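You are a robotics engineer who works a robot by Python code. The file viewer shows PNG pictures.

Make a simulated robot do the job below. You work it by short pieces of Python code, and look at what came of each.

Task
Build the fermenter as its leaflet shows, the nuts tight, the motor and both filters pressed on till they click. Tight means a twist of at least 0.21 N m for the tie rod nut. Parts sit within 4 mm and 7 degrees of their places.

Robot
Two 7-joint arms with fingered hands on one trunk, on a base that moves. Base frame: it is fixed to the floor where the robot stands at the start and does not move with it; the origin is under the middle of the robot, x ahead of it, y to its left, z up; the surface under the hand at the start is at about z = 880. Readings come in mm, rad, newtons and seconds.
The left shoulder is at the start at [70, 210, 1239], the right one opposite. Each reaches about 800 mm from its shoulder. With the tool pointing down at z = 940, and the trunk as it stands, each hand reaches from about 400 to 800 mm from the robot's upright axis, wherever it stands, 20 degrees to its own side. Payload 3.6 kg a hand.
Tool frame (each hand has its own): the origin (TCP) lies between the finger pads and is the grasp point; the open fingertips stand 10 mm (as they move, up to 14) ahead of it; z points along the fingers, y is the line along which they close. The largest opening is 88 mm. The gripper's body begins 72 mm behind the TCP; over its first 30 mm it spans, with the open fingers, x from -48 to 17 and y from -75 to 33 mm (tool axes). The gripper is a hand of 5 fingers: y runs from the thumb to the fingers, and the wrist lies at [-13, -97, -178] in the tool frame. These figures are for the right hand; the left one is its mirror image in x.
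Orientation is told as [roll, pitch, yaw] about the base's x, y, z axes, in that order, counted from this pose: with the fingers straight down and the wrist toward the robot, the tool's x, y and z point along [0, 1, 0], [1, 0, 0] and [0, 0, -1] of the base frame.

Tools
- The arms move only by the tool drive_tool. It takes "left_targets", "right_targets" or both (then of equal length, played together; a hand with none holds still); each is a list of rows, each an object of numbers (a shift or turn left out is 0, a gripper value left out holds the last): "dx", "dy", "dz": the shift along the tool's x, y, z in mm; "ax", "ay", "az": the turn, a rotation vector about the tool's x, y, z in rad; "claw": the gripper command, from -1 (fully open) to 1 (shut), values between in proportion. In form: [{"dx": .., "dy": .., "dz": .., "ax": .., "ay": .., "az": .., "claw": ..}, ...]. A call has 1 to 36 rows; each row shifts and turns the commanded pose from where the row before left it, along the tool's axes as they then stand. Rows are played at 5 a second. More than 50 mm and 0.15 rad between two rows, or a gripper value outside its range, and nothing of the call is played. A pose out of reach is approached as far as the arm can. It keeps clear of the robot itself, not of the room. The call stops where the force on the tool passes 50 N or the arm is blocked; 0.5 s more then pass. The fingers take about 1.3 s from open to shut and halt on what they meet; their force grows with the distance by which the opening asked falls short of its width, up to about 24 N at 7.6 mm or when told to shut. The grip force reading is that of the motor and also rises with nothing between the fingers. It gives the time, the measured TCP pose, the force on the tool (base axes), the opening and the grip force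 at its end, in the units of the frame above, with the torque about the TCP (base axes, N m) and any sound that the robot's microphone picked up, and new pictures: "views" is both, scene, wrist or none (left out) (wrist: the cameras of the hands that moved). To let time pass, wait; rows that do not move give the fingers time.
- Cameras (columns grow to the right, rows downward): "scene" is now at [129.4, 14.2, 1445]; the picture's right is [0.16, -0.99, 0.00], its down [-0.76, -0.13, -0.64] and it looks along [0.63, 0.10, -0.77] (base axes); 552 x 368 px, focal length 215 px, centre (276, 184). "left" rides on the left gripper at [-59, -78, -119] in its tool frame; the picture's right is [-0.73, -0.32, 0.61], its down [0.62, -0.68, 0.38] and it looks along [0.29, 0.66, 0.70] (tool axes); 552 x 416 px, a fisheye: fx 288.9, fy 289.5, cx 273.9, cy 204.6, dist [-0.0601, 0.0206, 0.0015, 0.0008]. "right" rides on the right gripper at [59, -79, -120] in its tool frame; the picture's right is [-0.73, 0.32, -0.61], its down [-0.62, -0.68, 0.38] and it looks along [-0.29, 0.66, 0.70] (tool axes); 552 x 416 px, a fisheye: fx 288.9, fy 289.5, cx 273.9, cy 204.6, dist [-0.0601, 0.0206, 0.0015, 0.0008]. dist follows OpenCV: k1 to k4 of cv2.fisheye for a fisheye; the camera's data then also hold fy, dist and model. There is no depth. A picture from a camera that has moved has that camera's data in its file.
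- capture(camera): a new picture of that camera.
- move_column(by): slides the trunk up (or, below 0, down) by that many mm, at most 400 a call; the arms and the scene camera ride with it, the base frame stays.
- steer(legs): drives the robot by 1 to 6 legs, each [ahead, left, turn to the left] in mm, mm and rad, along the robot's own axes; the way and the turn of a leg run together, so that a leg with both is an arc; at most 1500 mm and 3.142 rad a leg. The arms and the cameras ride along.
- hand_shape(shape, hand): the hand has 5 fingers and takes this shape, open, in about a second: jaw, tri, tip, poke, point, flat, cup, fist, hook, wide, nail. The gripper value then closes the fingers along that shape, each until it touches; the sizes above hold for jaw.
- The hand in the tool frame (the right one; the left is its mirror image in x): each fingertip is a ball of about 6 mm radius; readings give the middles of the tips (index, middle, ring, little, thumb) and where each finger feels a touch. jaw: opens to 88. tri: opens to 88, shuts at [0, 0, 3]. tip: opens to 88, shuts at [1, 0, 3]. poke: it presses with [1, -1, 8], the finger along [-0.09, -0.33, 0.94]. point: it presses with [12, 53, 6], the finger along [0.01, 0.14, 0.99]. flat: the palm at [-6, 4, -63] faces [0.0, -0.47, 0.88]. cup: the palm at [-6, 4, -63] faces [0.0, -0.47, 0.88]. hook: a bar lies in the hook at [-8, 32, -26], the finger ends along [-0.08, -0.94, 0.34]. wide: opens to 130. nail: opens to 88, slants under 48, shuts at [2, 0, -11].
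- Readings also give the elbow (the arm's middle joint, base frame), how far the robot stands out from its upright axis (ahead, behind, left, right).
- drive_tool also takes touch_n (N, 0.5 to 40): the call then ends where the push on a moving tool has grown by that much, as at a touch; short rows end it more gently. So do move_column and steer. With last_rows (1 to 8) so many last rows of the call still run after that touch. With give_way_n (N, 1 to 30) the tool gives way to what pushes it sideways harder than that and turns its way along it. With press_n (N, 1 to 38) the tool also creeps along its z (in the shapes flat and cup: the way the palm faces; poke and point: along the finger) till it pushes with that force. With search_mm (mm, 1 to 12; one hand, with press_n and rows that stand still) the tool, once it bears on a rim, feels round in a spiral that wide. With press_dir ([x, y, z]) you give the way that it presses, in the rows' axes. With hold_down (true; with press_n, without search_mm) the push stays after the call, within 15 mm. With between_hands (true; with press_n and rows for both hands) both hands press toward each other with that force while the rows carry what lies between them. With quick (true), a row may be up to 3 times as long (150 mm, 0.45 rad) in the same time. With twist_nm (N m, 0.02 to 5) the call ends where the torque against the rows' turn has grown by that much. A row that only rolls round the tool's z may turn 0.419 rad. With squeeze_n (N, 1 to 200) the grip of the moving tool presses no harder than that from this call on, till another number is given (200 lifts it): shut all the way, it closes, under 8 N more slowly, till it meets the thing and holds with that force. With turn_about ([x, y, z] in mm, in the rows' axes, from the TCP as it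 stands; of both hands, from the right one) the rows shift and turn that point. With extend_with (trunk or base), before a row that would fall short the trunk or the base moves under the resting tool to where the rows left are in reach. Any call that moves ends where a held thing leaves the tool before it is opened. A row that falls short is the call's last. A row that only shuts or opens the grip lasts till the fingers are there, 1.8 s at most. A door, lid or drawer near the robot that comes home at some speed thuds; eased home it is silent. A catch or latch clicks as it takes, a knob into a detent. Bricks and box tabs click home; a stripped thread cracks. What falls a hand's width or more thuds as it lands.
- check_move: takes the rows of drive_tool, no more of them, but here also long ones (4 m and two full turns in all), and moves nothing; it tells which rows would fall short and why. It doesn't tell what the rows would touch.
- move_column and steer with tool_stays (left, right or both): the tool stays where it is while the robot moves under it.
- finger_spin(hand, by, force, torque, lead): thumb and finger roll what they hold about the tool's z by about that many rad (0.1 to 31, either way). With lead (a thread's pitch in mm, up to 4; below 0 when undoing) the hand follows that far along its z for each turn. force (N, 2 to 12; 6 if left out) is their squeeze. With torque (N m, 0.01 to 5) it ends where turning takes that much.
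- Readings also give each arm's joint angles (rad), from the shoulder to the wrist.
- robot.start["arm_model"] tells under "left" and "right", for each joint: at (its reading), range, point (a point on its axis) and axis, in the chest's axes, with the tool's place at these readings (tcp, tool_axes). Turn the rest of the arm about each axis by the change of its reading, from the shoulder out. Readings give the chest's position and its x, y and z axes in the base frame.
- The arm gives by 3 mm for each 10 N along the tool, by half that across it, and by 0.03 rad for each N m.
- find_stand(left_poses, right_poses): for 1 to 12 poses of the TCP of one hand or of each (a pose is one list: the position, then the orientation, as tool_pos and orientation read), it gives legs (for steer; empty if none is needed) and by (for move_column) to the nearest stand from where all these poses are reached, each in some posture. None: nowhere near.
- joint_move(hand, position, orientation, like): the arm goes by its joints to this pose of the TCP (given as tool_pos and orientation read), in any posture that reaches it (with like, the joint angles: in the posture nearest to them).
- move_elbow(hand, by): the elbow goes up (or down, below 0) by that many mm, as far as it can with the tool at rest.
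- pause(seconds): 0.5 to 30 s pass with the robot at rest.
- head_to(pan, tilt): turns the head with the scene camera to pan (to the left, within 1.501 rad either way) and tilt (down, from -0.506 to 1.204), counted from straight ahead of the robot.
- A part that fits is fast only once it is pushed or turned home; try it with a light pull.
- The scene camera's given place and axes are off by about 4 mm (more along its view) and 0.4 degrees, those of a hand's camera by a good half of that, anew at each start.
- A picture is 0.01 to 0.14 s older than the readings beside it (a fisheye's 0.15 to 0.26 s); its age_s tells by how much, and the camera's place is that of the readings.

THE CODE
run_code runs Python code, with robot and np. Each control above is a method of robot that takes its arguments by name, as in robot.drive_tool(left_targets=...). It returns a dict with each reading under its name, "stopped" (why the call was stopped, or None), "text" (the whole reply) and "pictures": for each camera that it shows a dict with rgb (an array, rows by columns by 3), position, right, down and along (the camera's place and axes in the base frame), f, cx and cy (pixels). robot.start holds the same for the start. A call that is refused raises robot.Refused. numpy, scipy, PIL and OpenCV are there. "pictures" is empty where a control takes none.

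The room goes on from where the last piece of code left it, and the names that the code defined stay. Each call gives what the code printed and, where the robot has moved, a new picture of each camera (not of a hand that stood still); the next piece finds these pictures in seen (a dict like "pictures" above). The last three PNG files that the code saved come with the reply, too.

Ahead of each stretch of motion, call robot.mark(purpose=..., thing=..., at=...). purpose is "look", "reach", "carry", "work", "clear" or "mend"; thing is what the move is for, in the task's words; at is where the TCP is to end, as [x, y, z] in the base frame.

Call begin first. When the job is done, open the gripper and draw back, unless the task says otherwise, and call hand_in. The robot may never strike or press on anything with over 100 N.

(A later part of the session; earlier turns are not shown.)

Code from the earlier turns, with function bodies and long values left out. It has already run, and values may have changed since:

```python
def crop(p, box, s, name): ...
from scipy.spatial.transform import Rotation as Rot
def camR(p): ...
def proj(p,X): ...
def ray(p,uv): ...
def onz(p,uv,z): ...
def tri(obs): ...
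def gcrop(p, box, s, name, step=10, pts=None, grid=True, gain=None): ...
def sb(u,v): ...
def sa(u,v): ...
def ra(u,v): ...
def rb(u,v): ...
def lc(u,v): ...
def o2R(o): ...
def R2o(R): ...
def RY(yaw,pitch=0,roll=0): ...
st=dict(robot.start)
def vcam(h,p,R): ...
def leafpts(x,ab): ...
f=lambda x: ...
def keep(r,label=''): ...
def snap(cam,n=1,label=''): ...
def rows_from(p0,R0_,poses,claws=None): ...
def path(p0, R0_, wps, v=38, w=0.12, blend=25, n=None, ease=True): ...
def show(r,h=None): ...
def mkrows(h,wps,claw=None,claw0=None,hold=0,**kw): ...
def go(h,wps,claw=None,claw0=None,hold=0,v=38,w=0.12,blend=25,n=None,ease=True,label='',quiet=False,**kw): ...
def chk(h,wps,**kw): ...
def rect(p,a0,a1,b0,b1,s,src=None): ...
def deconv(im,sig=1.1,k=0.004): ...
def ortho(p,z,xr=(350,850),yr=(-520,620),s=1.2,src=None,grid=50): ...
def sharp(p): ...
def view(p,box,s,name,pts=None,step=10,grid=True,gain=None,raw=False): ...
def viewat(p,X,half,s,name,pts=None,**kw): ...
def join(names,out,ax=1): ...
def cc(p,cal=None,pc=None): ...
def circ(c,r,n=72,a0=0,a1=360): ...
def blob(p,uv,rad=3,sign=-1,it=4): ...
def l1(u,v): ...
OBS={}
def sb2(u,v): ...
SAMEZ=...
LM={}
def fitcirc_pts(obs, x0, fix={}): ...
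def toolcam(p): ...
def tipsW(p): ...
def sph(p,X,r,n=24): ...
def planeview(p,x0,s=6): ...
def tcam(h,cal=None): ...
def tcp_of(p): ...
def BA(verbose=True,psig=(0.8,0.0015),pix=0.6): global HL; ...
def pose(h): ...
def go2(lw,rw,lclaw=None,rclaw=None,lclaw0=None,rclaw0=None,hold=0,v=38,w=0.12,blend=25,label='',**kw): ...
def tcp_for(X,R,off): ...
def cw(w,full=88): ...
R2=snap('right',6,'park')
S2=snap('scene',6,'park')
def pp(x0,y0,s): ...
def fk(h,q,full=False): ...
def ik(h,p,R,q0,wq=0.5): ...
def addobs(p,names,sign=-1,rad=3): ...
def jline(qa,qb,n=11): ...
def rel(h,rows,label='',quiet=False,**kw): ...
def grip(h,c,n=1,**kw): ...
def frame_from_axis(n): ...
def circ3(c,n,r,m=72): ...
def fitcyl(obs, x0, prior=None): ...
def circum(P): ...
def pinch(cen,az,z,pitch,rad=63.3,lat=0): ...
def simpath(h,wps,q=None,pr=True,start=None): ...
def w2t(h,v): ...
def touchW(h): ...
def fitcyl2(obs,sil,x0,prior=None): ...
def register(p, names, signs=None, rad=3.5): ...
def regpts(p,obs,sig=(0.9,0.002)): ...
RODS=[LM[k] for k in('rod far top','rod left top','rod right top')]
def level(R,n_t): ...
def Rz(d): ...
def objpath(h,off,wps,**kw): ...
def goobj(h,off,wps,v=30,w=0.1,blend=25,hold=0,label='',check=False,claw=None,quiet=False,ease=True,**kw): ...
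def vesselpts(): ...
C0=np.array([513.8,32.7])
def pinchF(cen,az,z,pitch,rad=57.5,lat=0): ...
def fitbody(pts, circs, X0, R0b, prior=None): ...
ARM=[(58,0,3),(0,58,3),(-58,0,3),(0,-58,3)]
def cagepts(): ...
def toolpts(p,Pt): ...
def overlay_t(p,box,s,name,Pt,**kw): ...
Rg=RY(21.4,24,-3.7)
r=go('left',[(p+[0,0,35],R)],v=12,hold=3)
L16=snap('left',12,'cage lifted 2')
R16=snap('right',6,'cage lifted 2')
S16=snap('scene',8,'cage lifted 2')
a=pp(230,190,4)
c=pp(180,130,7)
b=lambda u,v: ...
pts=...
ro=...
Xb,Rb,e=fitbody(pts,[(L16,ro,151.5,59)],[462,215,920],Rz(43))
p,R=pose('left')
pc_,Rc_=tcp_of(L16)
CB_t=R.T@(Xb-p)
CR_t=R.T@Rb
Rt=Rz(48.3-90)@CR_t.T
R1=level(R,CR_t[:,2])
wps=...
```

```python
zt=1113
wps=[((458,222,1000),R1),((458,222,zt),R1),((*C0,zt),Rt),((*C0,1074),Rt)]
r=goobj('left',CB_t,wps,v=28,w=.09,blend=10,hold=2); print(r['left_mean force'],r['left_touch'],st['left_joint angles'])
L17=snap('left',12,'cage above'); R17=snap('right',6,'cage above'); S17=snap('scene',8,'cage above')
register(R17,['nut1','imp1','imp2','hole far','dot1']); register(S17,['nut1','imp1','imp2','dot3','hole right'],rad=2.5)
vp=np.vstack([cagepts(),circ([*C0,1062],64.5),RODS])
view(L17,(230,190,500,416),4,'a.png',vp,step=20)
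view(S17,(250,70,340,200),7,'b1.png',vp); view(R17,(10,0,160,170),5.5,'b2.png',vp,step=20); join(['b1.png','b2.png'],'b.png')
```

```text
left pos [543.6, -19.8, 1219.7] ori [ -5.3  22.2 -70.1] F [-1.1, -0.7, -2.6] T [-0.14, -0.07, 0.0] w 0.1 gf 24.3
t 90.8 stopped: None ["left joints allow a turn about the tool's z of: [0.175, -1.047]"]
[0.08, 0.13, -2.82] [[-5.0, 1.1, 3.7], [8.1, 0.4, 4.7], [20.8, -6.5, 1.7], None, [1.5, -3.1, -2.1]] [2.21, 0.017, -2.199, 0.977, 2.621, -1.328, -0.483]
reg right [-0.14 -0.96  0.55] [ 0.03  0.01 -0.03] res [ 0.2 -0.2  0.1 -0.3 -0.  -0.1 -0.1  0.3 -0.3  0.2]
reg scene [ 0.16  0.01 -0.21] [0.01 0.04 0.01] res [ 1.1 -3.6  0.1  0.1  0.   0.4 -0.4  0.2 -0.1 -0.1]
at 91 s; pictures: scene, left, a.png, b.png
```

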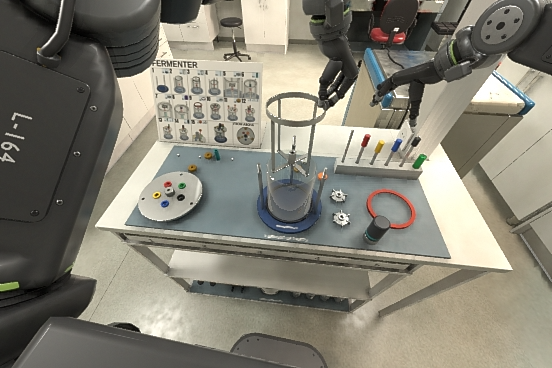

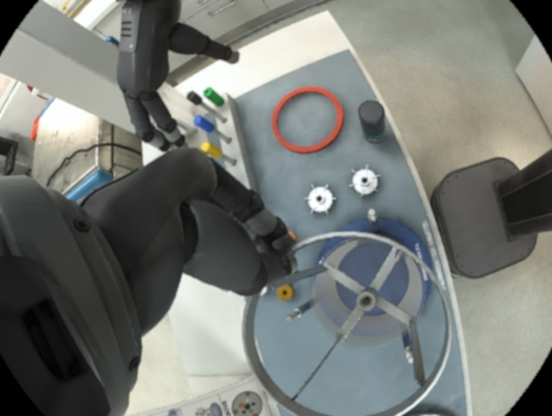

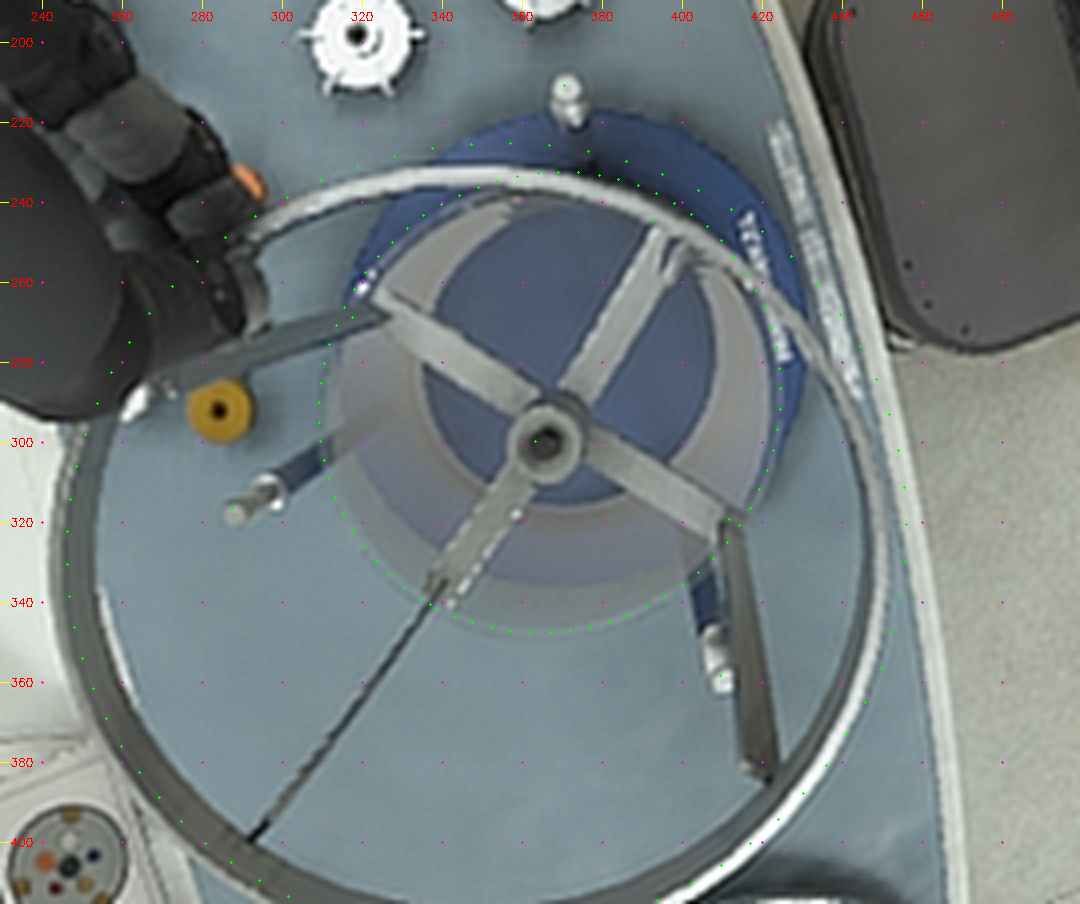

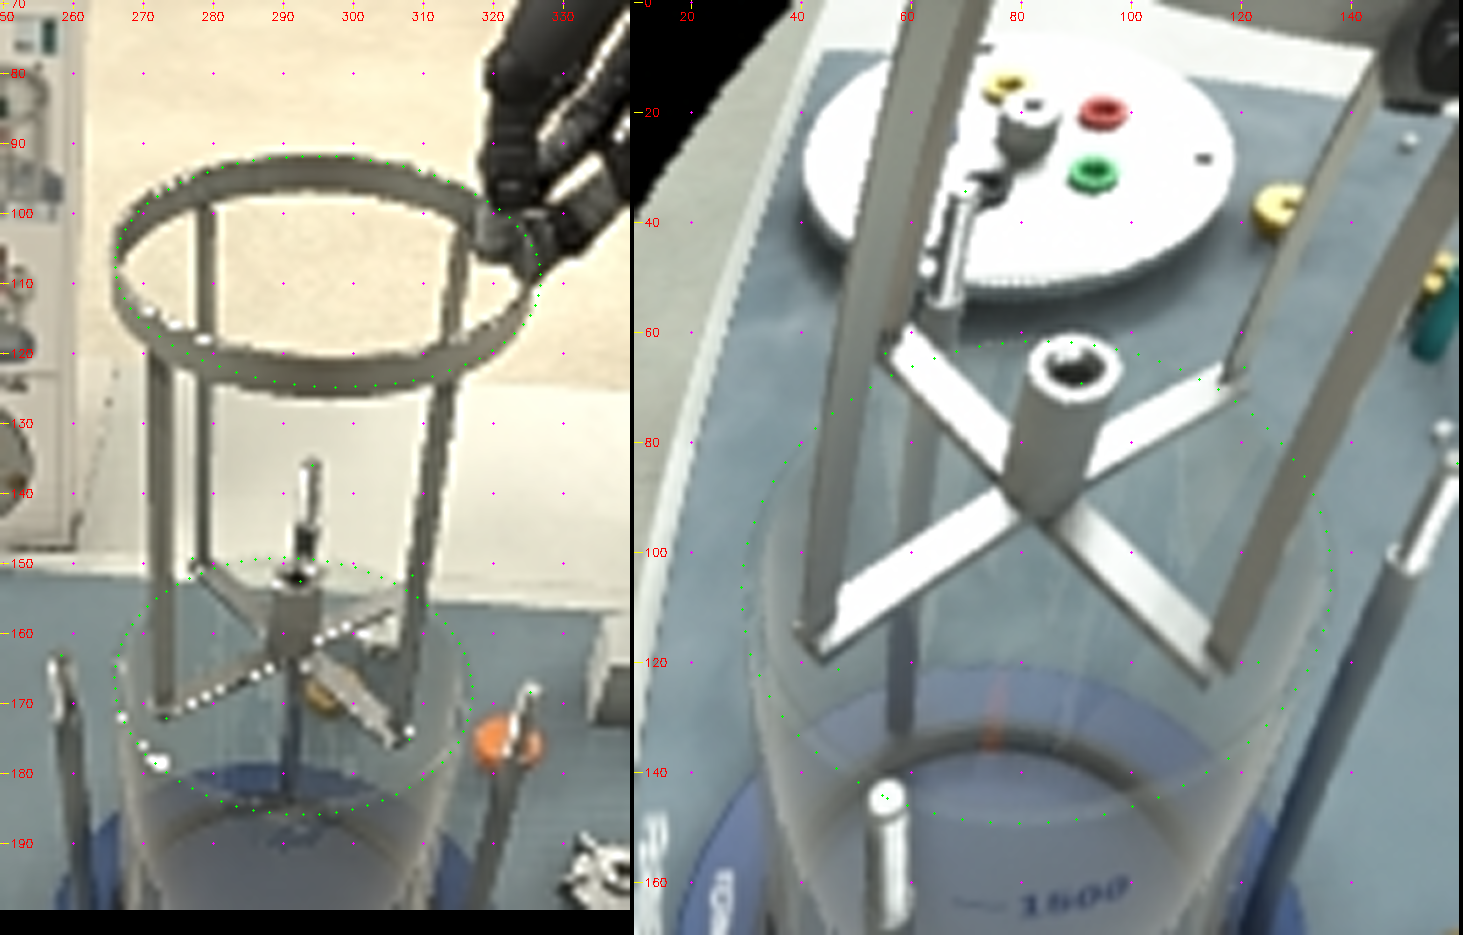

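```python
a=pp(230,190,4); c=pp(250,70,7); b=lambda u,v: pp(10,0,5.5)(u-634,v)
addobs(L17,['nut1','imp1','imp2'],-1,3.5)
for k,q in {'rod right top':(566,88),'rod far top':(233,515),'rod left top':(723,681),'rod far sh':(270,491)}.items(): OBS[k].append((L17,a(*q)))
OBS['motor top'].append((L17,(371.5,112.5)))
BA(verbose=False); RODS=[LM[k] for k in('rod far top','rod left top','rod right top')]; print(circum(RODS),RODS)
register(R17,['nut1','imp1','imp2','hole far','dot1']); register(S17,['imp1','imp2','dot3','hole right','nut2','nut3'],rad=2.5)
# arms: body x points to azimuth -42
pts=[(L17,ARM[0],a(372,300)),(L17,ARM[1],a(437,594)),(L17,ARM[2],a(737,529)),(L17,ARM[3],a(668,229)),(L17,(0,0,32.5),a(545,444)),
     (S17,ARM[1],c(197,568)),(S17,ARM[2],c(155,712)),(S17,ARM[3],c(407,741)),
     (R17,ARM[0],b(1222,671)),(R17,ARM[1],b(1237,374)),(R17,ARM[2],b(890,337)),(R17,ARM[3],b(808,642)),(R17,(0,0,32.5),b(1074,368))]
ro=[a(*q) for q in [(300,198),(400,168),(500,164),(600,182),(700,222),(800,305),(870,430),(890,560),(870,700),(810,810),(720,890),(50,540),(70,700),(140,820)]]
roS=[c(*q) for q in [(114,240),(160,188),(240,160),(320,154),(410,165),(470,190)]]
Xb,Rb,e=fitbody(pts,[(L17,ro,151.5,59),(S17,roS,151.5,59)],[*C0,1074],Rz(-42)); print(Xb,np.degrees(Rot.from_matrix(Rb).as_euler('xyz')),e.round(1))
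rimL=[a(*q) for q in [(322,420),(335,500),(400,585),(480,628),(560,636),(640,617),(750,520),(783,410)]]
rimR=[b(*q) for q in [(750,630),(800,715),(900,800),(1020,826),(1150,800),(1270,715),(1333,590),(1320,510)]]
print(fitcirc_pts([(L17,rimL),(R17,rimR)],[*C0,1062,64.5]))
p,R=pose('left'); CB_t=R.T@(Xb-p); CR_t=R.T@Rb
```

```text
nut1 [0.7 0.4]; imp1 [0.2 0.9]; imp2 [0.8 0.9]; 
(array([513.27,  32.47]), np.float64(83.42801016037966)) [array([ 596.57,   37.16, 1093.04]), array([ 480.42,  109.16, 1092.93]), array([ 489.59,  -47.53, 1093.15])]
reg right [-0.15 -1.03  0.59] [ 0.03  0.   -0.03] res [ 0.1 -0.2  0.1 -0.3 -0.  -0.2 -0.1  0.3 -0.3  0.2]
reg scene [ 0.09  0.08 -0.2 ] [-0.01  0.01  0.01] res [ 0.2 -0.1  0.2  0.3 -0.3  0.1  0.1 -0.2 -0.1 -0.1 -0.1  0.1]
[ 511.11   31.81 1077.99] [ -2.52   1.56 -45.26] [ 0.   0.8 -0.8  0.7  0.5  0.8  2.7 -1.8  0.2 -0.2  0.8 -1.3  1.1 -0.2  0.  -0.2  1.3 -0.1  0.4  0.2 -1.3 -1.1 -0.1 -0.  -0.3  0.7  0.2  0.6  0.2 -0.1  0.5
  0.2 -0.8 -1.5  0.5  1.8  1.5 -0.5  0.9  1.6  0.1 -0.6 -0.6 -0.7 -0.8 -1.3]
(array([ 514.21,   33.21, 1062.04,   64.29]), np.float64(0.7305061762881583))
at 91 s; pictures: none, as the robot has not moved
```

```python
C0=np.array([513.8,32.9])
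Rt=Rz(48.3-90)@CR_t.T
r=goobj('left',CB_t,[((*C0,1072),Rt),((*C0,1050),Rt)],v=5,w=.025,blend=3,touch_n=3,ease=False)
if r['stopped'] is None:
    r=goobj('left',CB_t,[((*C0,940),Rt)],v=16)
    r=goobj('left',CB_t,[((*C0,920),Rt)],v=3,touch_n=2,ease=False)
p,R=pose('left'); print(p+R@CB_t,r['left_touch'],touchW('left'))
L18=snap('left',12,'cage in')
view(L18,(230,190,500,416),4,'a.png',np.vstack([cagepts(),circ([*C0,1062],64.5),RODS]),step=20)
```

```text
left pos [542.3, -18.4, 1193.0] ori [ -2.4  21.9 -65.7] F [0.2, -0.7, -2.8] T [-0.15, -0.08, 0.0] w 0.1 gf 24.2
t 93.0 stopped: None ["left joints allow a turn about the tool's z of: [0.349, -1.222]"]
left pos [543.9, -19.9, 1082.4] ori [ -1.9  21.5 -65. ] F [-0.3, 0.4, -3.3] T [-0.13, -0.07, -0.02] w 0.1 gf 24.0
t 95.3 stopped: None ["left joints allow a turn about the tool's z of: [0.524, -1.222]"]
left pos [541.7, -19.8, 1072.2] ori [ -1.8  21.9 -65. ] F [-1.0, 1.2, -2.0] T [-0.16, -0.01, 0.0] w 0.1 gf 23.9
t 97.0 stopped: stopped in row 6 (left hand): the force on the tool changed by as much as was asked; the commanded pose now lies on the row's line, as far along as the tool got ["left joints allow a turn about the tool's z of: [0.524, -1.396]", "stopped in row 6 (left hand): the force on the tool changed by as much as was asked; the commanded pose now lies on the row's line, as far along as the tool got"]
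[513.68  32.31 929.73] [[-5.4, 0.6, 4.1], [10.6, -1.5, 3.2], [19.3, -6.6, 1.3], None, [0.6, -4.6, -1.6]] [[536.3, -21.3, 1068.3], [550.1, -12.9, 1069.5], [556.3, -5.5, 1072.9], None, [540.7, -16.2, 1075.4]]
at 97 s; pictures: scene, left, a.png
```

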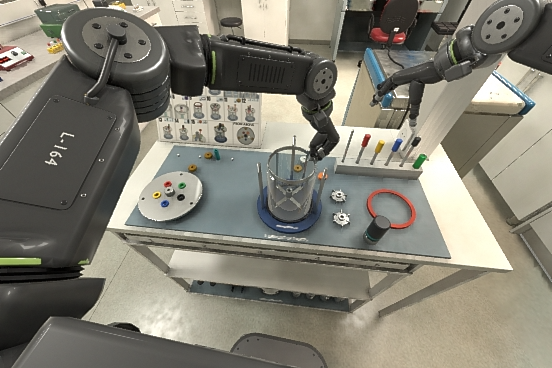

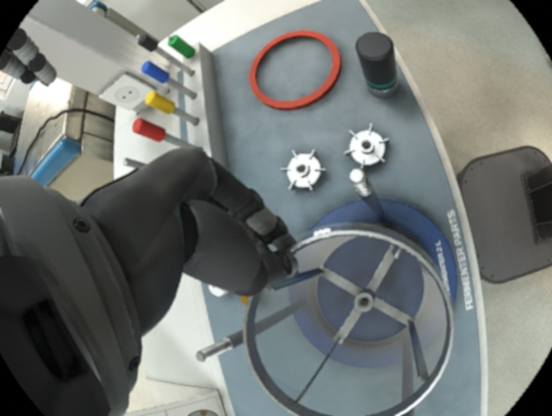

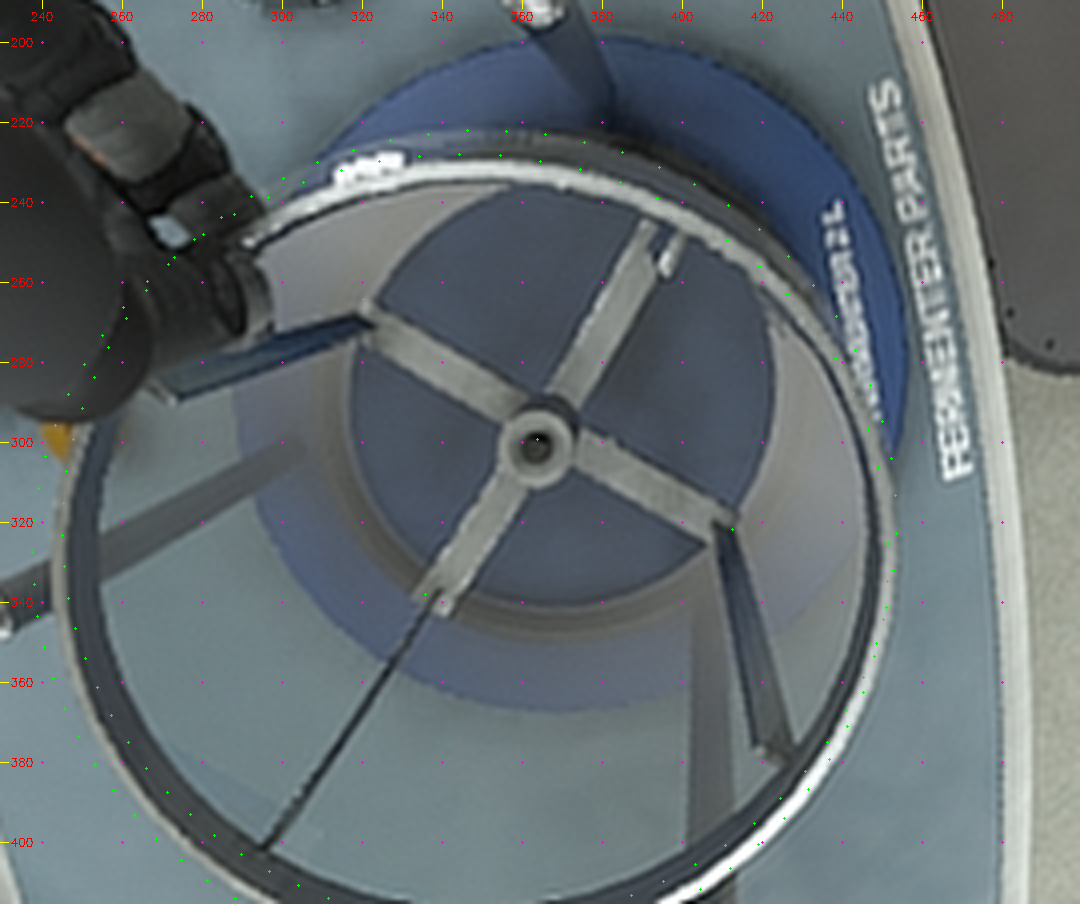

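```python
robot.mark(purpose='clear',thing='baffle cage',at=[560,0,1130])
d=w2t('left',[0,0,1.5])
r=rel('left',[dict(dx=d[0],dy=d[1],dz=d[2],claw=cw(16,130)),dict(claw=cw(18,130))]); print(r.get('left_touch'))
for tp,yaw,pit in (((640,290,1120),-50,-10),((650,300,1100),-45,-15),((620,280,1130),-45,0),((640,260,1120),-35,-15)):
    c=vcam('left',np.array(tp),RY(yaw,pit)); print(tp,yaw,pit,c['position'],proj(c,[[*C0,938],[*C0,1087],[*C0,1130]]).round().tolist())
```

```text
left pos [541.6, -19.6, 1074.2] ori [ -1.8  22.1 -65. ] F [0.0, -1.1, -0.3] T [0.01, 0.0, -0.01] w 19.7 gf 0.0
t 98.3 stopped: None ["left joints allow a turn about the tool's z of: [0.524, -1.396]"]
None
(640, 290, 1120) -50 -10 [ 531.77  327.19 1224.05] [[497.0, 117.0], [467.0, 15.0], [451.0, -22.0]]
(650, 300, 1100) -45 -15 [ 532.79  333.77 1195.11] [[526.0, 112.0], [493.0, -1.0], [474.0, -41.0]]
(620, 280, 1130) -45 0 [ 522.77  293.79 1249.5 ] [[483.0, 111.0], [465.0, 15.0], [454.0, -23.0]]
(640, 260, 1120) -35 -15 [ 518.71  272.9  1215.11] [[556.0, 161.0], [543.0, 40.0], [529.0, -10.0]]
at 98 s; pictures: scene, left
```

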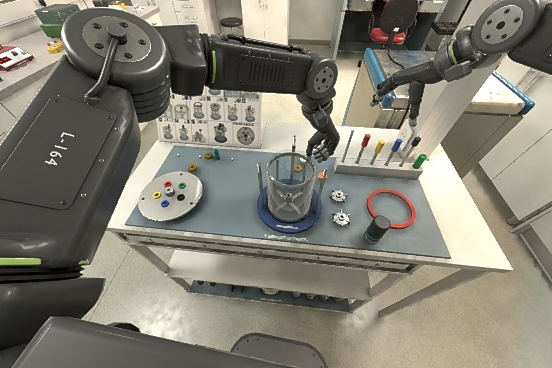

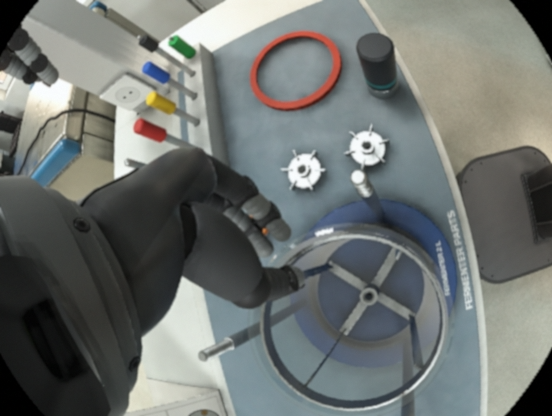

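```python
L19=snap('left',12,'cage set'); R19=snap('right',6,'cage set'); S19=snap('scene',8,'cage set')
addobs(L19,['imp1','imp2'],-1,4)
for tp,yaw,pit in (((630,230,1100),-70,-25),((640,250,1090),-65,-30),((640,230,1110),-65,-20),((650,240,1080),-60,-30)):
    c=vcam('left',np.array(tp),RY(yaw,pit)); print(tp,yaw,pit,c['position'],proj(c,[[*C0,938],[*C0,1087],[*C0,1130]]).round().tolist(),ik('left',np.array(tp),RY(yaw,pit),np.array([1.3,.9,-1.3,1.3,2.5,-1,-1.3])))
view(L19,(190,140,470,416),4,'a.png',np.vstack([circ([*C0,1057.5],59),circ([*C0,938.5],9,12),RODS]),step=20)
view(R2,(190,210,290,310),9,'b.png')
```

```text
imp1 [-0.3  0.5]; imp2 [0.4 0.9]; 
(630, 230, 1100) -70 -25 [ 532.95  324.13 1175.13] [[469.0, 168.0], [411.0, 65.0], [386.0, 31.0]] (array([ 1.41,  0.85, -1.34,  1.07,  2.42, -1.1 , -1.25]), np.float64(0.0005756982928740691), np.float64(3.56325886381733e-06))
(640, 250, 1090) -65 -30 [ 532.55  340.83 1154.24] [[491.0, 160.0], [432.0, 52.0], [406.0, 18.0]] (array([ 1.33,  0.88, -1.29,  1.05,  2.49, -1.04, -1.32]), np.float64(0.000588842524960413), np.float64(3.2197808424287586e-06))
(640, 230, 1110) -65 -20 [ 538.08  308.96 1195.44] [[481.0, 159.0], [433.0, 53.0], [409.0, 17.0]] (array([ 1.49,  0.84, -1.41,  1.1 ,  2.32, -1.05, -1.1 ]), np.float64(0.00037143377612068254), np.float64(3.604268857714508e-06))
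(650, 240, 1080) -60 -30 [ 535.04  321.12 1144.24] [[512.0, 153.0], [451.0, 33.0], [423.0, -4.0]] (array([ 1.31,  0.88, -1.31,  1.11,  2.47, -0.9 , -1.26]), np.float64(0.0002630696851571193), np.float64(8.017773063408904e-07))
at 98 s; pictures: a.png, b.png
```

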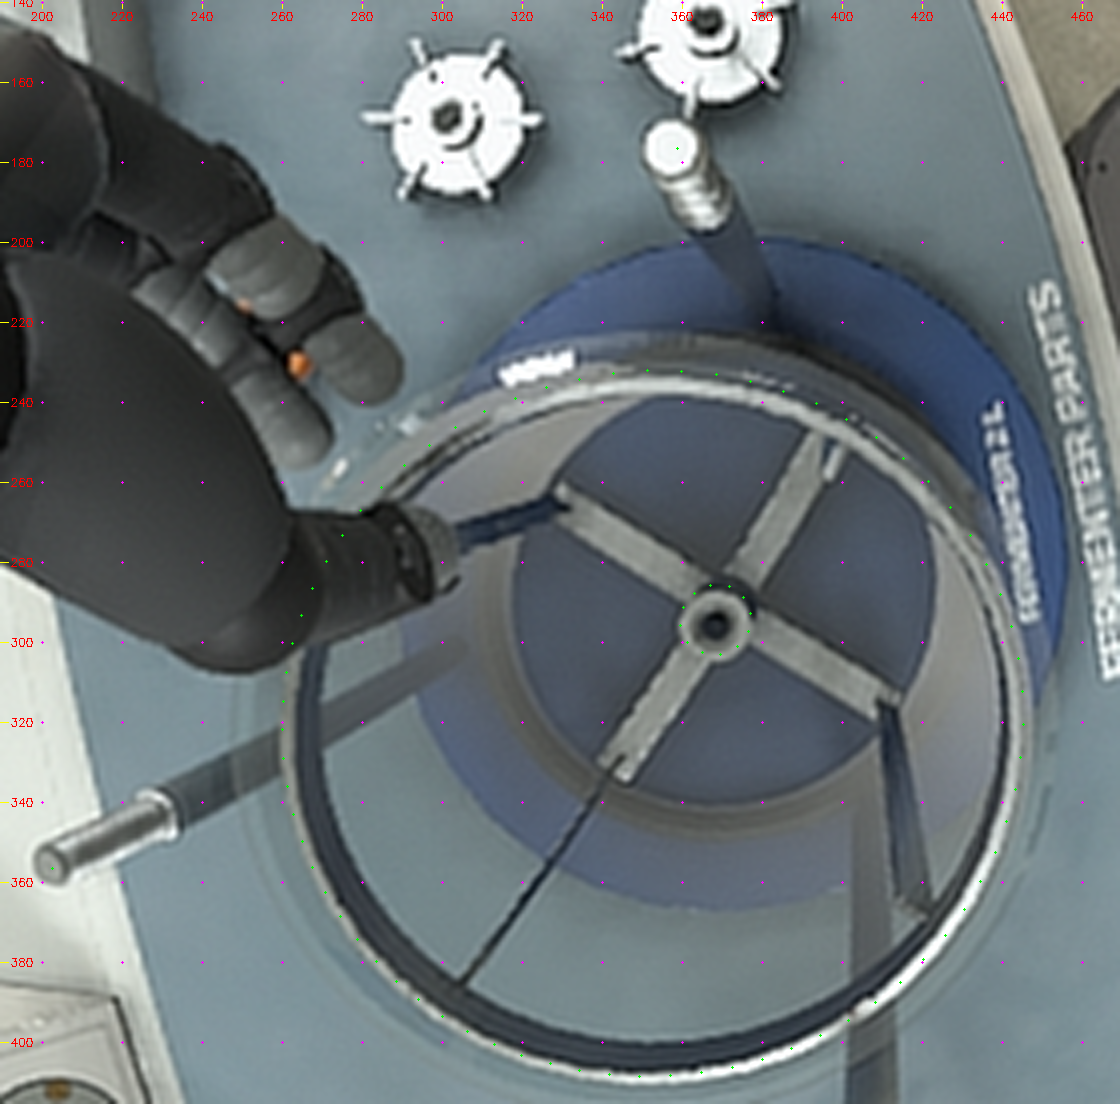

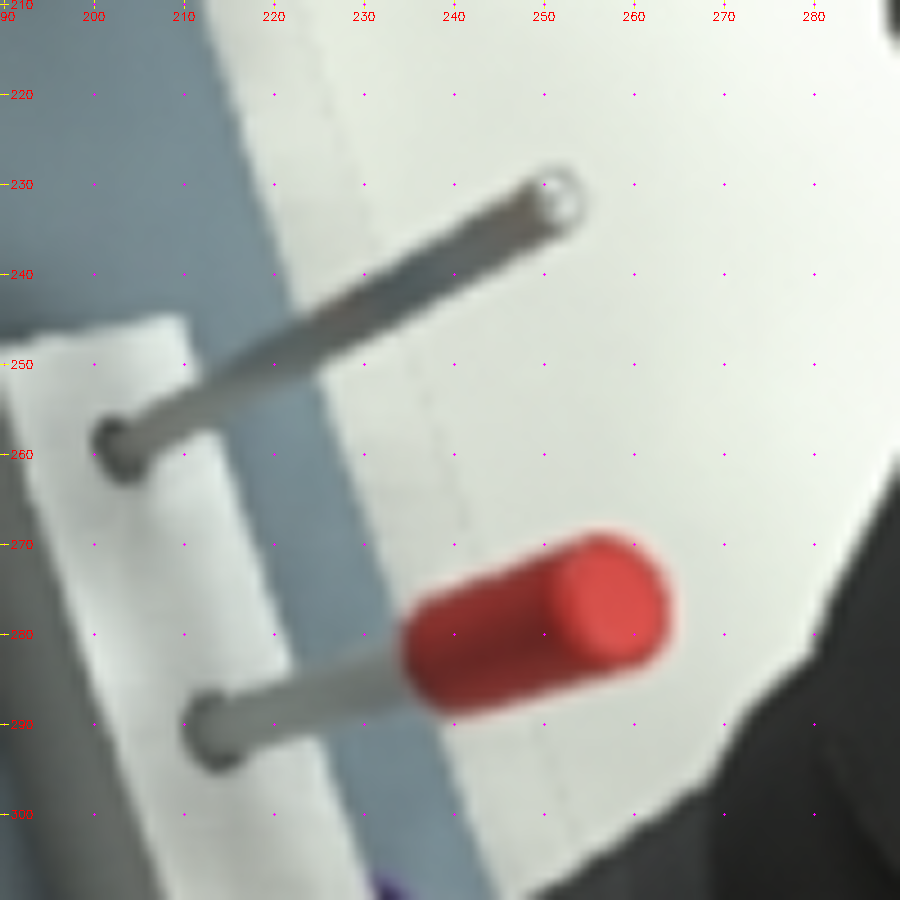

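```python
a=pp(190,140,4)
for k,q in {'rod right top':(671,148),'rod far top':(52,862),'rod far sh':(158,812)}.items(): OBS[k].append((L19,a(*q)))
OBS['hub']=[(L19,blob(L19,a(715,625),4.5)),(S19,blob(S19,proj(cc(S19),[*C0,938])[0],2))]
regpts(L19,[(LM[k],[uv for p_,uv in OBS[k] if p_ is L19][0]) for k in('rod right top','rod far top','rod far sh','imp1','imp2')])
Q=np.array([onz(cc(L19),a(*q),909) for q in [(553,494),(822,432),(897,712),(614,777)]]); d=Q[:,:2]-Q.mean(0)[:2]; print(Q.mean(0),np.degrees(np.arctan2(d[:,1],d[:,0]))%90,onz(cc(L19),OBS['hub'][0][1],938.5)); del OBS['hub']
SH=LM['shaft top'].copy(); print(SH,LM['shaft hole'])
r=keep(robot.hand_shape(shape='tri',hand='right')); print(st['right_fingertips'])
robot.mark(purpose='reach',thing='shaft',at=[round(SH[0]),round(SH[1]),1050])
p,R=pose('left'); LPARK=(np.array([630,235,1105.]),RY(-68,-22))
r=go2([(p+[0,0,60],R),(np.array([600,120,1140]),RY(-67,0)),LPARK],[((680,-140,1130),RY(12)),((SH[0],SH[1],1092),RY(10))],lclaw=cw(40,130),rclaw=cw(34),v=30)
print(st['right_fingertips'])
R20=snap('right',8,'over shaft'); L20=snap('left',10,'park'); S20=snap('scene',6,'over shaft')
view(R20,(100,130,400,416),3.5,'a.png',np.array(list(LM.values())),step=20)
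view(L20,(300,0,552,260),3.5,'b.png',np.vstack([list(LM.values()),[*C0,938.5]]),step=20)
```

```text
reg left [ 0.4   0.24 -1.14] [ 0.07 -0.03 -0.07] res [ 0.2  0.2 -0.4  0.5  0.5 -0.2  0.1 -0.2 -0.8 -0.5]
[514.12  35.68 909.  ] [46.64 51.04 49.62 50.3 ] [513.03  33.94 938.5 ]
[ 692.28 -126.98 1064.08] [ 692.95 -127.07  932.97]
[[7.1, 49.2, 2.2], [-6.7, 49.8, 2.2], [-22.7, -6.8, -42.0], [-30.4, -7.8, -46.6], [-0.4, -49.7, 1.0]]
left pos [630.8, 235.5, 1105.3] ori [  0.3 -22.2 -68. ] F [0.2, -0.2, 0.1] T [0.01, 0.04, 0.0] w 40.3 gf 0.0
right pos [693.1, -126.1, 1092.9] ori [ 0.  -0.1  9.9] F [-0.3, 0.0, 0.5] T [-0.04, -0.03, 0.03] w 34.0 gf 0.1
t 103.2 stopped: None ["left joints allow a turn about the tool's z of: [0.349, -0.873]", "right joints allow a turn about the tool's z of: [1.222, -1.047]"]
[[7.5, 22.9, 2.2], [-6.8, 23.2, 2.6], [-21.1, -5.9, -47.3], [-31.4, -7.1, -52.3], [-0.3, -22.9, 1.9]]
at 103 s; pictures: scene, right, left, a.png, b.png
```

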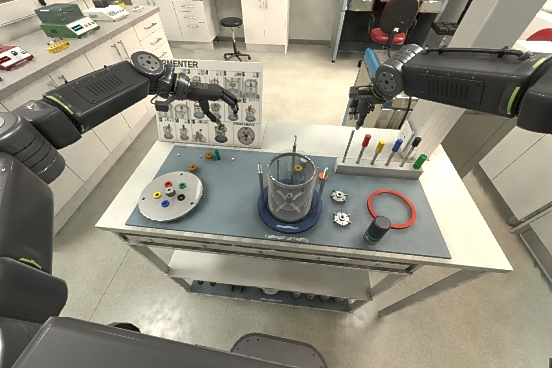

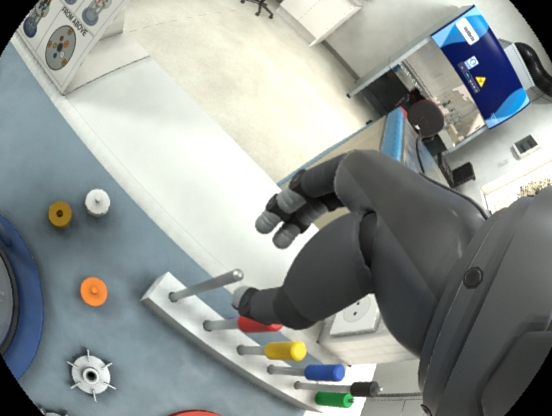

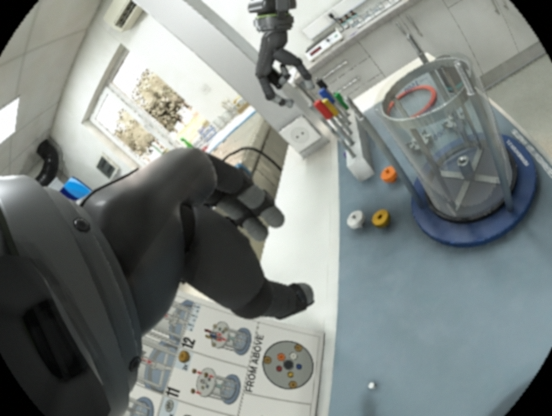

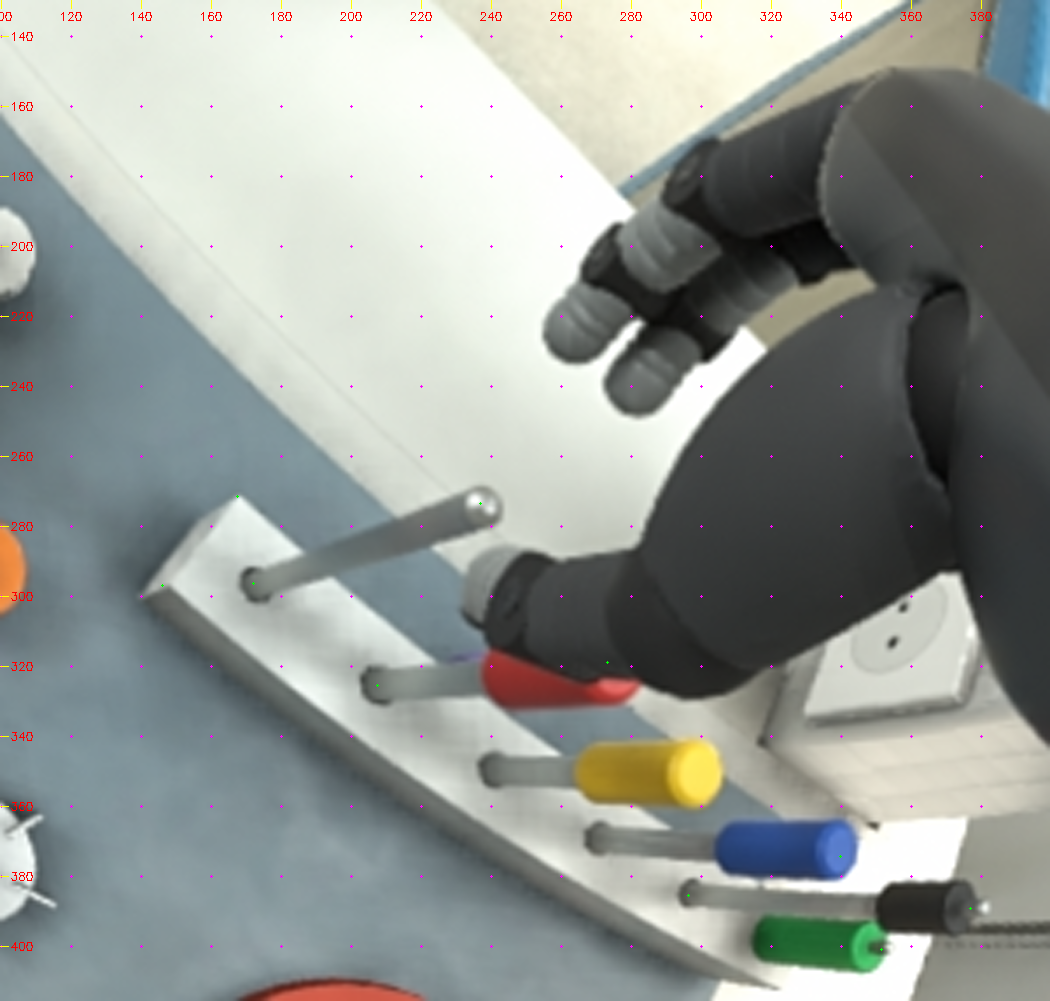

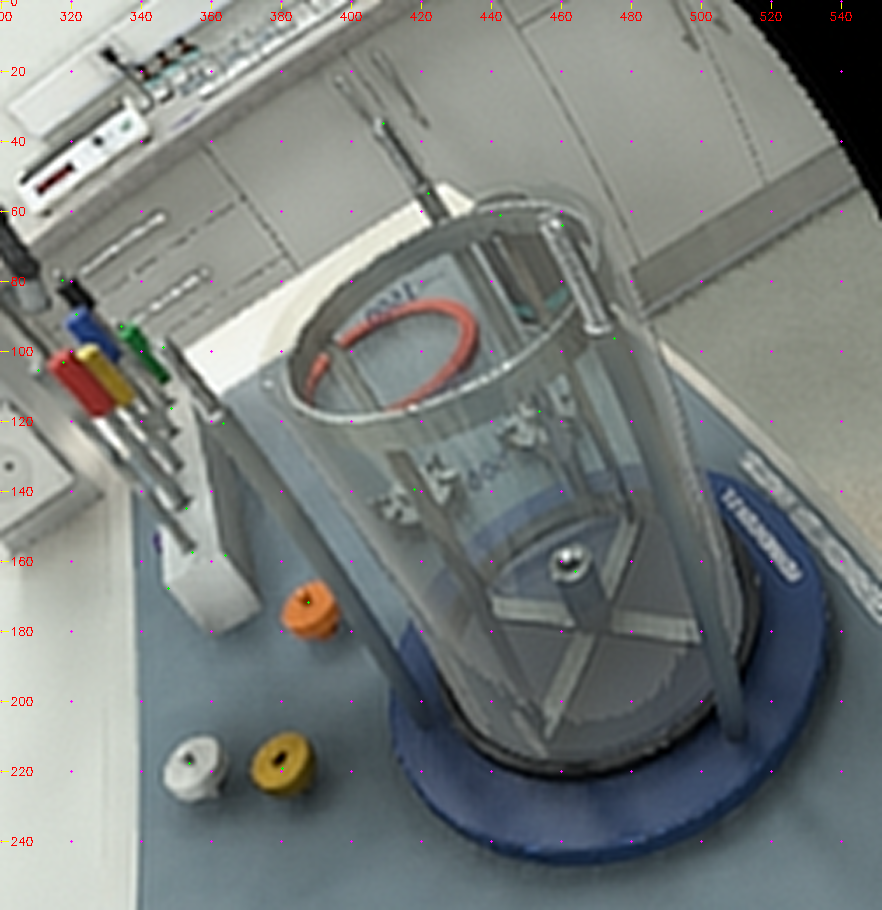

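```python
a=pp(100,130,3.5); b=pp(300,0,3.5)
for k,q in {'shaft top':(484,506),'shaft hole':(255,584),'red hole':(376,684),'black hole':(691,893),'blue top':(839,849),'black top':(984,908),'green top':(887,948),'rackBLtop':(239,495),'rackFLtop':(162,588)}.items(): OBS[k].append((R20,a(*q)))
OBS['yellow top']=[(R20,a(699,774)),(S2,pp(240,80,5)(712,303)),(L20,b(87,352))]
OBS['yellow hole']=[(R20,a(491,770)),(S2,pp(240,80,5)(660,414))]; OBS['blue hole']=[(R20,a(597,838)),(S2,pp(240,80,5)(735,420))]; SAMEZ[-1]+=['yellow hole','blue hole'] if 'shaft hole' in SAMEZ[-1] else []
addobs(R20,['nut1','imp1'],-1,4); addobs(L20,['nut1'],-1,3.5); addobs(L20,['dot3'],1,3.5)
for k,q in {'rod right top':(384,122),'rod far top':(170,343),'rod left top':(557,220),'rod left sh':(604,329),'rod far sh':(215,418),'white':(188,758),'orange':(305,595),'shaft hole':(193,548)}.items(): OBS[k].append((L20,b(*q)))
OBS['hub']=[(L19,blob(L19,pp(190,140,4)(715,625),4.5)),(L20,b(569,563))]
BA()
SH=LM['shaft top'].copy()
```

```text
nut1 [0.  1.6]; imp1 [ 0.1 -0.8]; 
nut1 [-0.6 -2.6]; 
dot3 [ 0.1 -3.3]; 
cost 110.34537976641553 616
scene [ 3.14 -0.53 -3.44] [-0.29 -0.07 -0.23]
left [-1.43  0.77 -9.7 ] [ 0.04  0.65 -0.14]
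right [ 0.45 -1.27 -1.16] [ 0.01  0.24 -0.1 ]
hand rms 0.4016011815859784 0.40942639522091234 [[5.5, 49.2, 2.6], [-9.0, 50.0, 3.0], [-23.1, 50.0, -0.3], [-0.3, -51.5, 1.3]]
3 scene rms 0.33   [('rod left top', [-0.1, -1.5])]
5 right rms 0.31 [ 0.15  0.13 -1.  ] [ 0.03 -0.04 -0.01] []
4 left rms 0.32 [0.27 0.2  0.35] [0.04 0.   0.05] []
9 left rms 0.40 [-0.02 -0.31  0.43] [ 0.02 -0.08 -0.05] []
10 right rms 0.34 [-0.08 -0.31  0.79] [ 0.01 -0.   -0.07] [('rackFLtop', [-1.4, -0.3])]
12 left rms 0.37 [ 0.64 -0.24 -0.98] [ 0.11  0.15 -0.04] []
16 left rms 0.24 [ 1.11  0.53 -0.34] [-0.02  0.07 -0.01] []
17 left rms 0.50 [-0.57  0.43  1.04] [-0.2   0.02 -0.01] []
18 right rms 0.29 [ 0.19 -0.3   0.81] [-0.02  0.06 -0.01] []
34 left rms 0.40 [-1.16  0.22 -0.97] [-0.   -0.05  0.06] []
47 left rms 0.32 [-0.33 -0.8   0.66] [ 0.05 -0.04 -0.01] []
54 right rms 0.38 [-0.19  0.18  0.04] [-0.02  0.    0.07] []
55 left rms 0.71 [-0.21  1.16 -1.09] [-0.07  0.    0.  ] [('rod far sh', [1.4, -0.2]), ('rod far top', [-2.2, -0.0])]
7 left rms 0.22 [ 0.36 -0.1  -0.04] [ 0.02  0.05 -0.  ] []
51 left rms 0.30 [ 0.27 -0.1  -0.44] [ 0.03 -0.03 -0.02] []
11 scene rms 0.34 [-0.1   0.1   0.11] [-0.01 -0.04  0.  ] []
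{'nut1': [665.5, 22.4, 905.1], 'nut2': [677.6, 359.8, 905.2], 'nut3': [606.0, 391.5, 905.2], 'teal': [676.7, 322.2, 933.0], 'cage hub': [462.1, 214.6, 920.0], 'plate hub': [481.2, 406.4, 929.0], 'imp2': [486.3, -126.8, 906.5], 'dot1': [667.0, 477.3, 897.5], 'dot2': [672.0, 392.7, 897.5], 'dot3': [679.3, 267.7, 897.5], 'rod far sh': [596.4, 36.9, 1062.3], 'rod left sh': [480.4, 108.6, 1062.2], 'rod left top': [480.1, 108.7, 1093.6], 'rod right top': [489.4, -47.7, 1093.7], 'rod far top': [596.1, 36.7, 1093.6], 'white': [709.1, 4.3, 913.8], 'orange': [638.1, -65.4, 914.0], 'hole far': [563.9, 411.0, 909.1], 'hole right': [457.4, 326.6, 909.1], 'matBL': [724.6, 526.6, 886.7], 'imp1': [568.7, -119.1, 906.5], 'shaft top': [691.5, -127.4, 1065.2], 'shaft hole': [692.4, -127.2, 934.0], 'red top': [695.3, -175.1, 1047.4], 'red hole': [695.0, -175.0, 934.0], 'blue top': [701.0, -271.2, 1037.9], 'black top': [702.5, -318.5, 1056.6], 'black hole': [703.7, -318.8, 933.9], 'green top': [705.5, -365.9, 991.3], 'motor top': [442.4, -207.8, 975.4], 'rackFLtop': [671.6, -107.8, 933.9], 'rackBLtop': [708.9, -106.6, 933.9], 'rod right sh': [489.4, -47.8, 1062.3], 'hole left': [448.4, 482.4, 909.1], 'yellow top': [697.5, -223.3, 1028.8], 'yellow hole': [697.1, -222.3, 933.9], 'blue hole': [700.4, -270.5, 933.9], 'hub': [513.3, 33.3, 941.2]}
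at 103 s; pictures: none, as the robot has not moved
```

```python
def best_pose(h,p=None):
    # mean of the arm's reading and the (registered) camera's
    pr,Rr_=pose(h)
    if p is None: return pr,Rr_
    c=cc(p); Rc=camR(c); tc=tcam(h); Rt_=Rc@camR(tc).T; pt=c['position']-Rt_@tc['position']
    return pt,Rt_
print(best_pose('right',R20)[0],pose('right')[0])
Rg=RY(10); dpos=pose('right')[0]-best_pose('right',R20)[0]
pg=np.array([691.7,-127.3,1049])+0.6*dpos
r=go('right',[(pg,Rg)],v=16,claw=cw(24),quiet=True)
r=rel('right',[dict(claw=1.0),dict(dx=0.)]); print(r['right_touch'],r['right_fingertips'])
robot.mark(purpose='carry',thing='shaft',at=[513,33,1072])
p,R=pose('right')
r=go('right',[(p+[0,0,75],R)],v=14,hold=2); print(r['right_mean force'],r['right_touch'],r['right_fingertips'])
R21=snap('right',8,'shaft out'); L21=snap('left',10,'shaft out'); S21=snap('scene',8,'shaft out')
view(R21,(130,200,310,350),5,'a.png',step=20)
view(S21,(320,95,380,175),9,'b1.png'); view(L21,(270,40,370,170),6,'b2.png'); join(['b1.png','b2.png'],'b.png')
```

```text
[ 692.05 -125.88 1093.6 ] [ 693.1 -126.1 1092.9]
right pos [689.4, -129.8, 1047.7] ori [0.1 0.2 9.9] F [-7.5, -1.4, -0.5] T [0.0, 0.06, -0.01] w 0.3 gf 24.2
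t 106.6 stopped: None ["right joints allow a turn about the tool's z of: [1.222, -1.047]"]
[[4.6, 10.1, -12.3], [-3.8, 6.1, -1.5], None, None, [0.7, 3.0, 0.3]] [[7.0, -1.2, -0.6], [-7.8, 0.8, -0.5], [-21.0, -6.3, -51.7], [-29.8, -7.2, -56.9], [1.0, 1.4, -0.2]]
right pos [690.7, -128.4, 1123.3] ori [0.  0.  9.8] F [-0.2, 0.9, 0.3] T [0.02, 0.02, 0.02] w 0.3 gf 24.0
t 108.5 stopped: None ["right joints allow a turn about the tool's z of: [1.222, -0.873]"]
Traceback (most recent call last):
  File "code63", line 15, in <module>
    r=go('right',[(p+[0,0,75],R)],v=14,hold=2); print(r['right_mean force'],r['right_touch'],r['right_fingertips'])
                                                                            ~^^^^^^^^^^^^^^^
KeyError: 'right_touch'
at 109 s; pictures: scene, right
```

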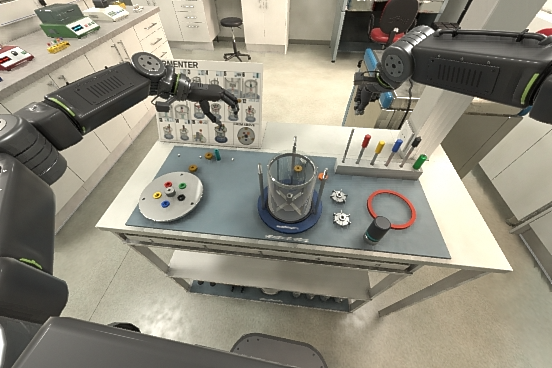

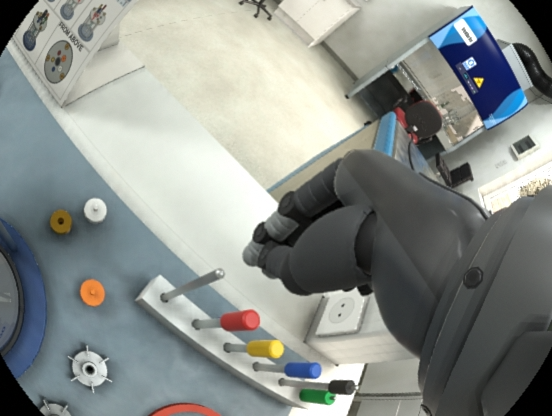

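```python
R21=snap('right',8,'shaft missed'); S21=snap('scene',8,'shaft missed'); L21=snap('left',10,'shaft missed')
register(R21,['nut1','imp1'],rad=4)
view(R21,(130,240,290,360),6,'a.png',np.array(list(LM.values())),step=20)
view(S21,(320,95,380,175),9,'b1.png',np.array(list(LM.values()))); view(L21,(270,40,370,170),6,'b2.png',np.array(list(LM.values()))); join(['b1.png','b2.png'],'b.png')
```

```text
reg right [ 0.07 -0.71 -0.25] [ 0.04 -0.01  0.04] res [-0.1 -0.5  0.   0.2]
at 109 s; pictures: a.png, b.png
```

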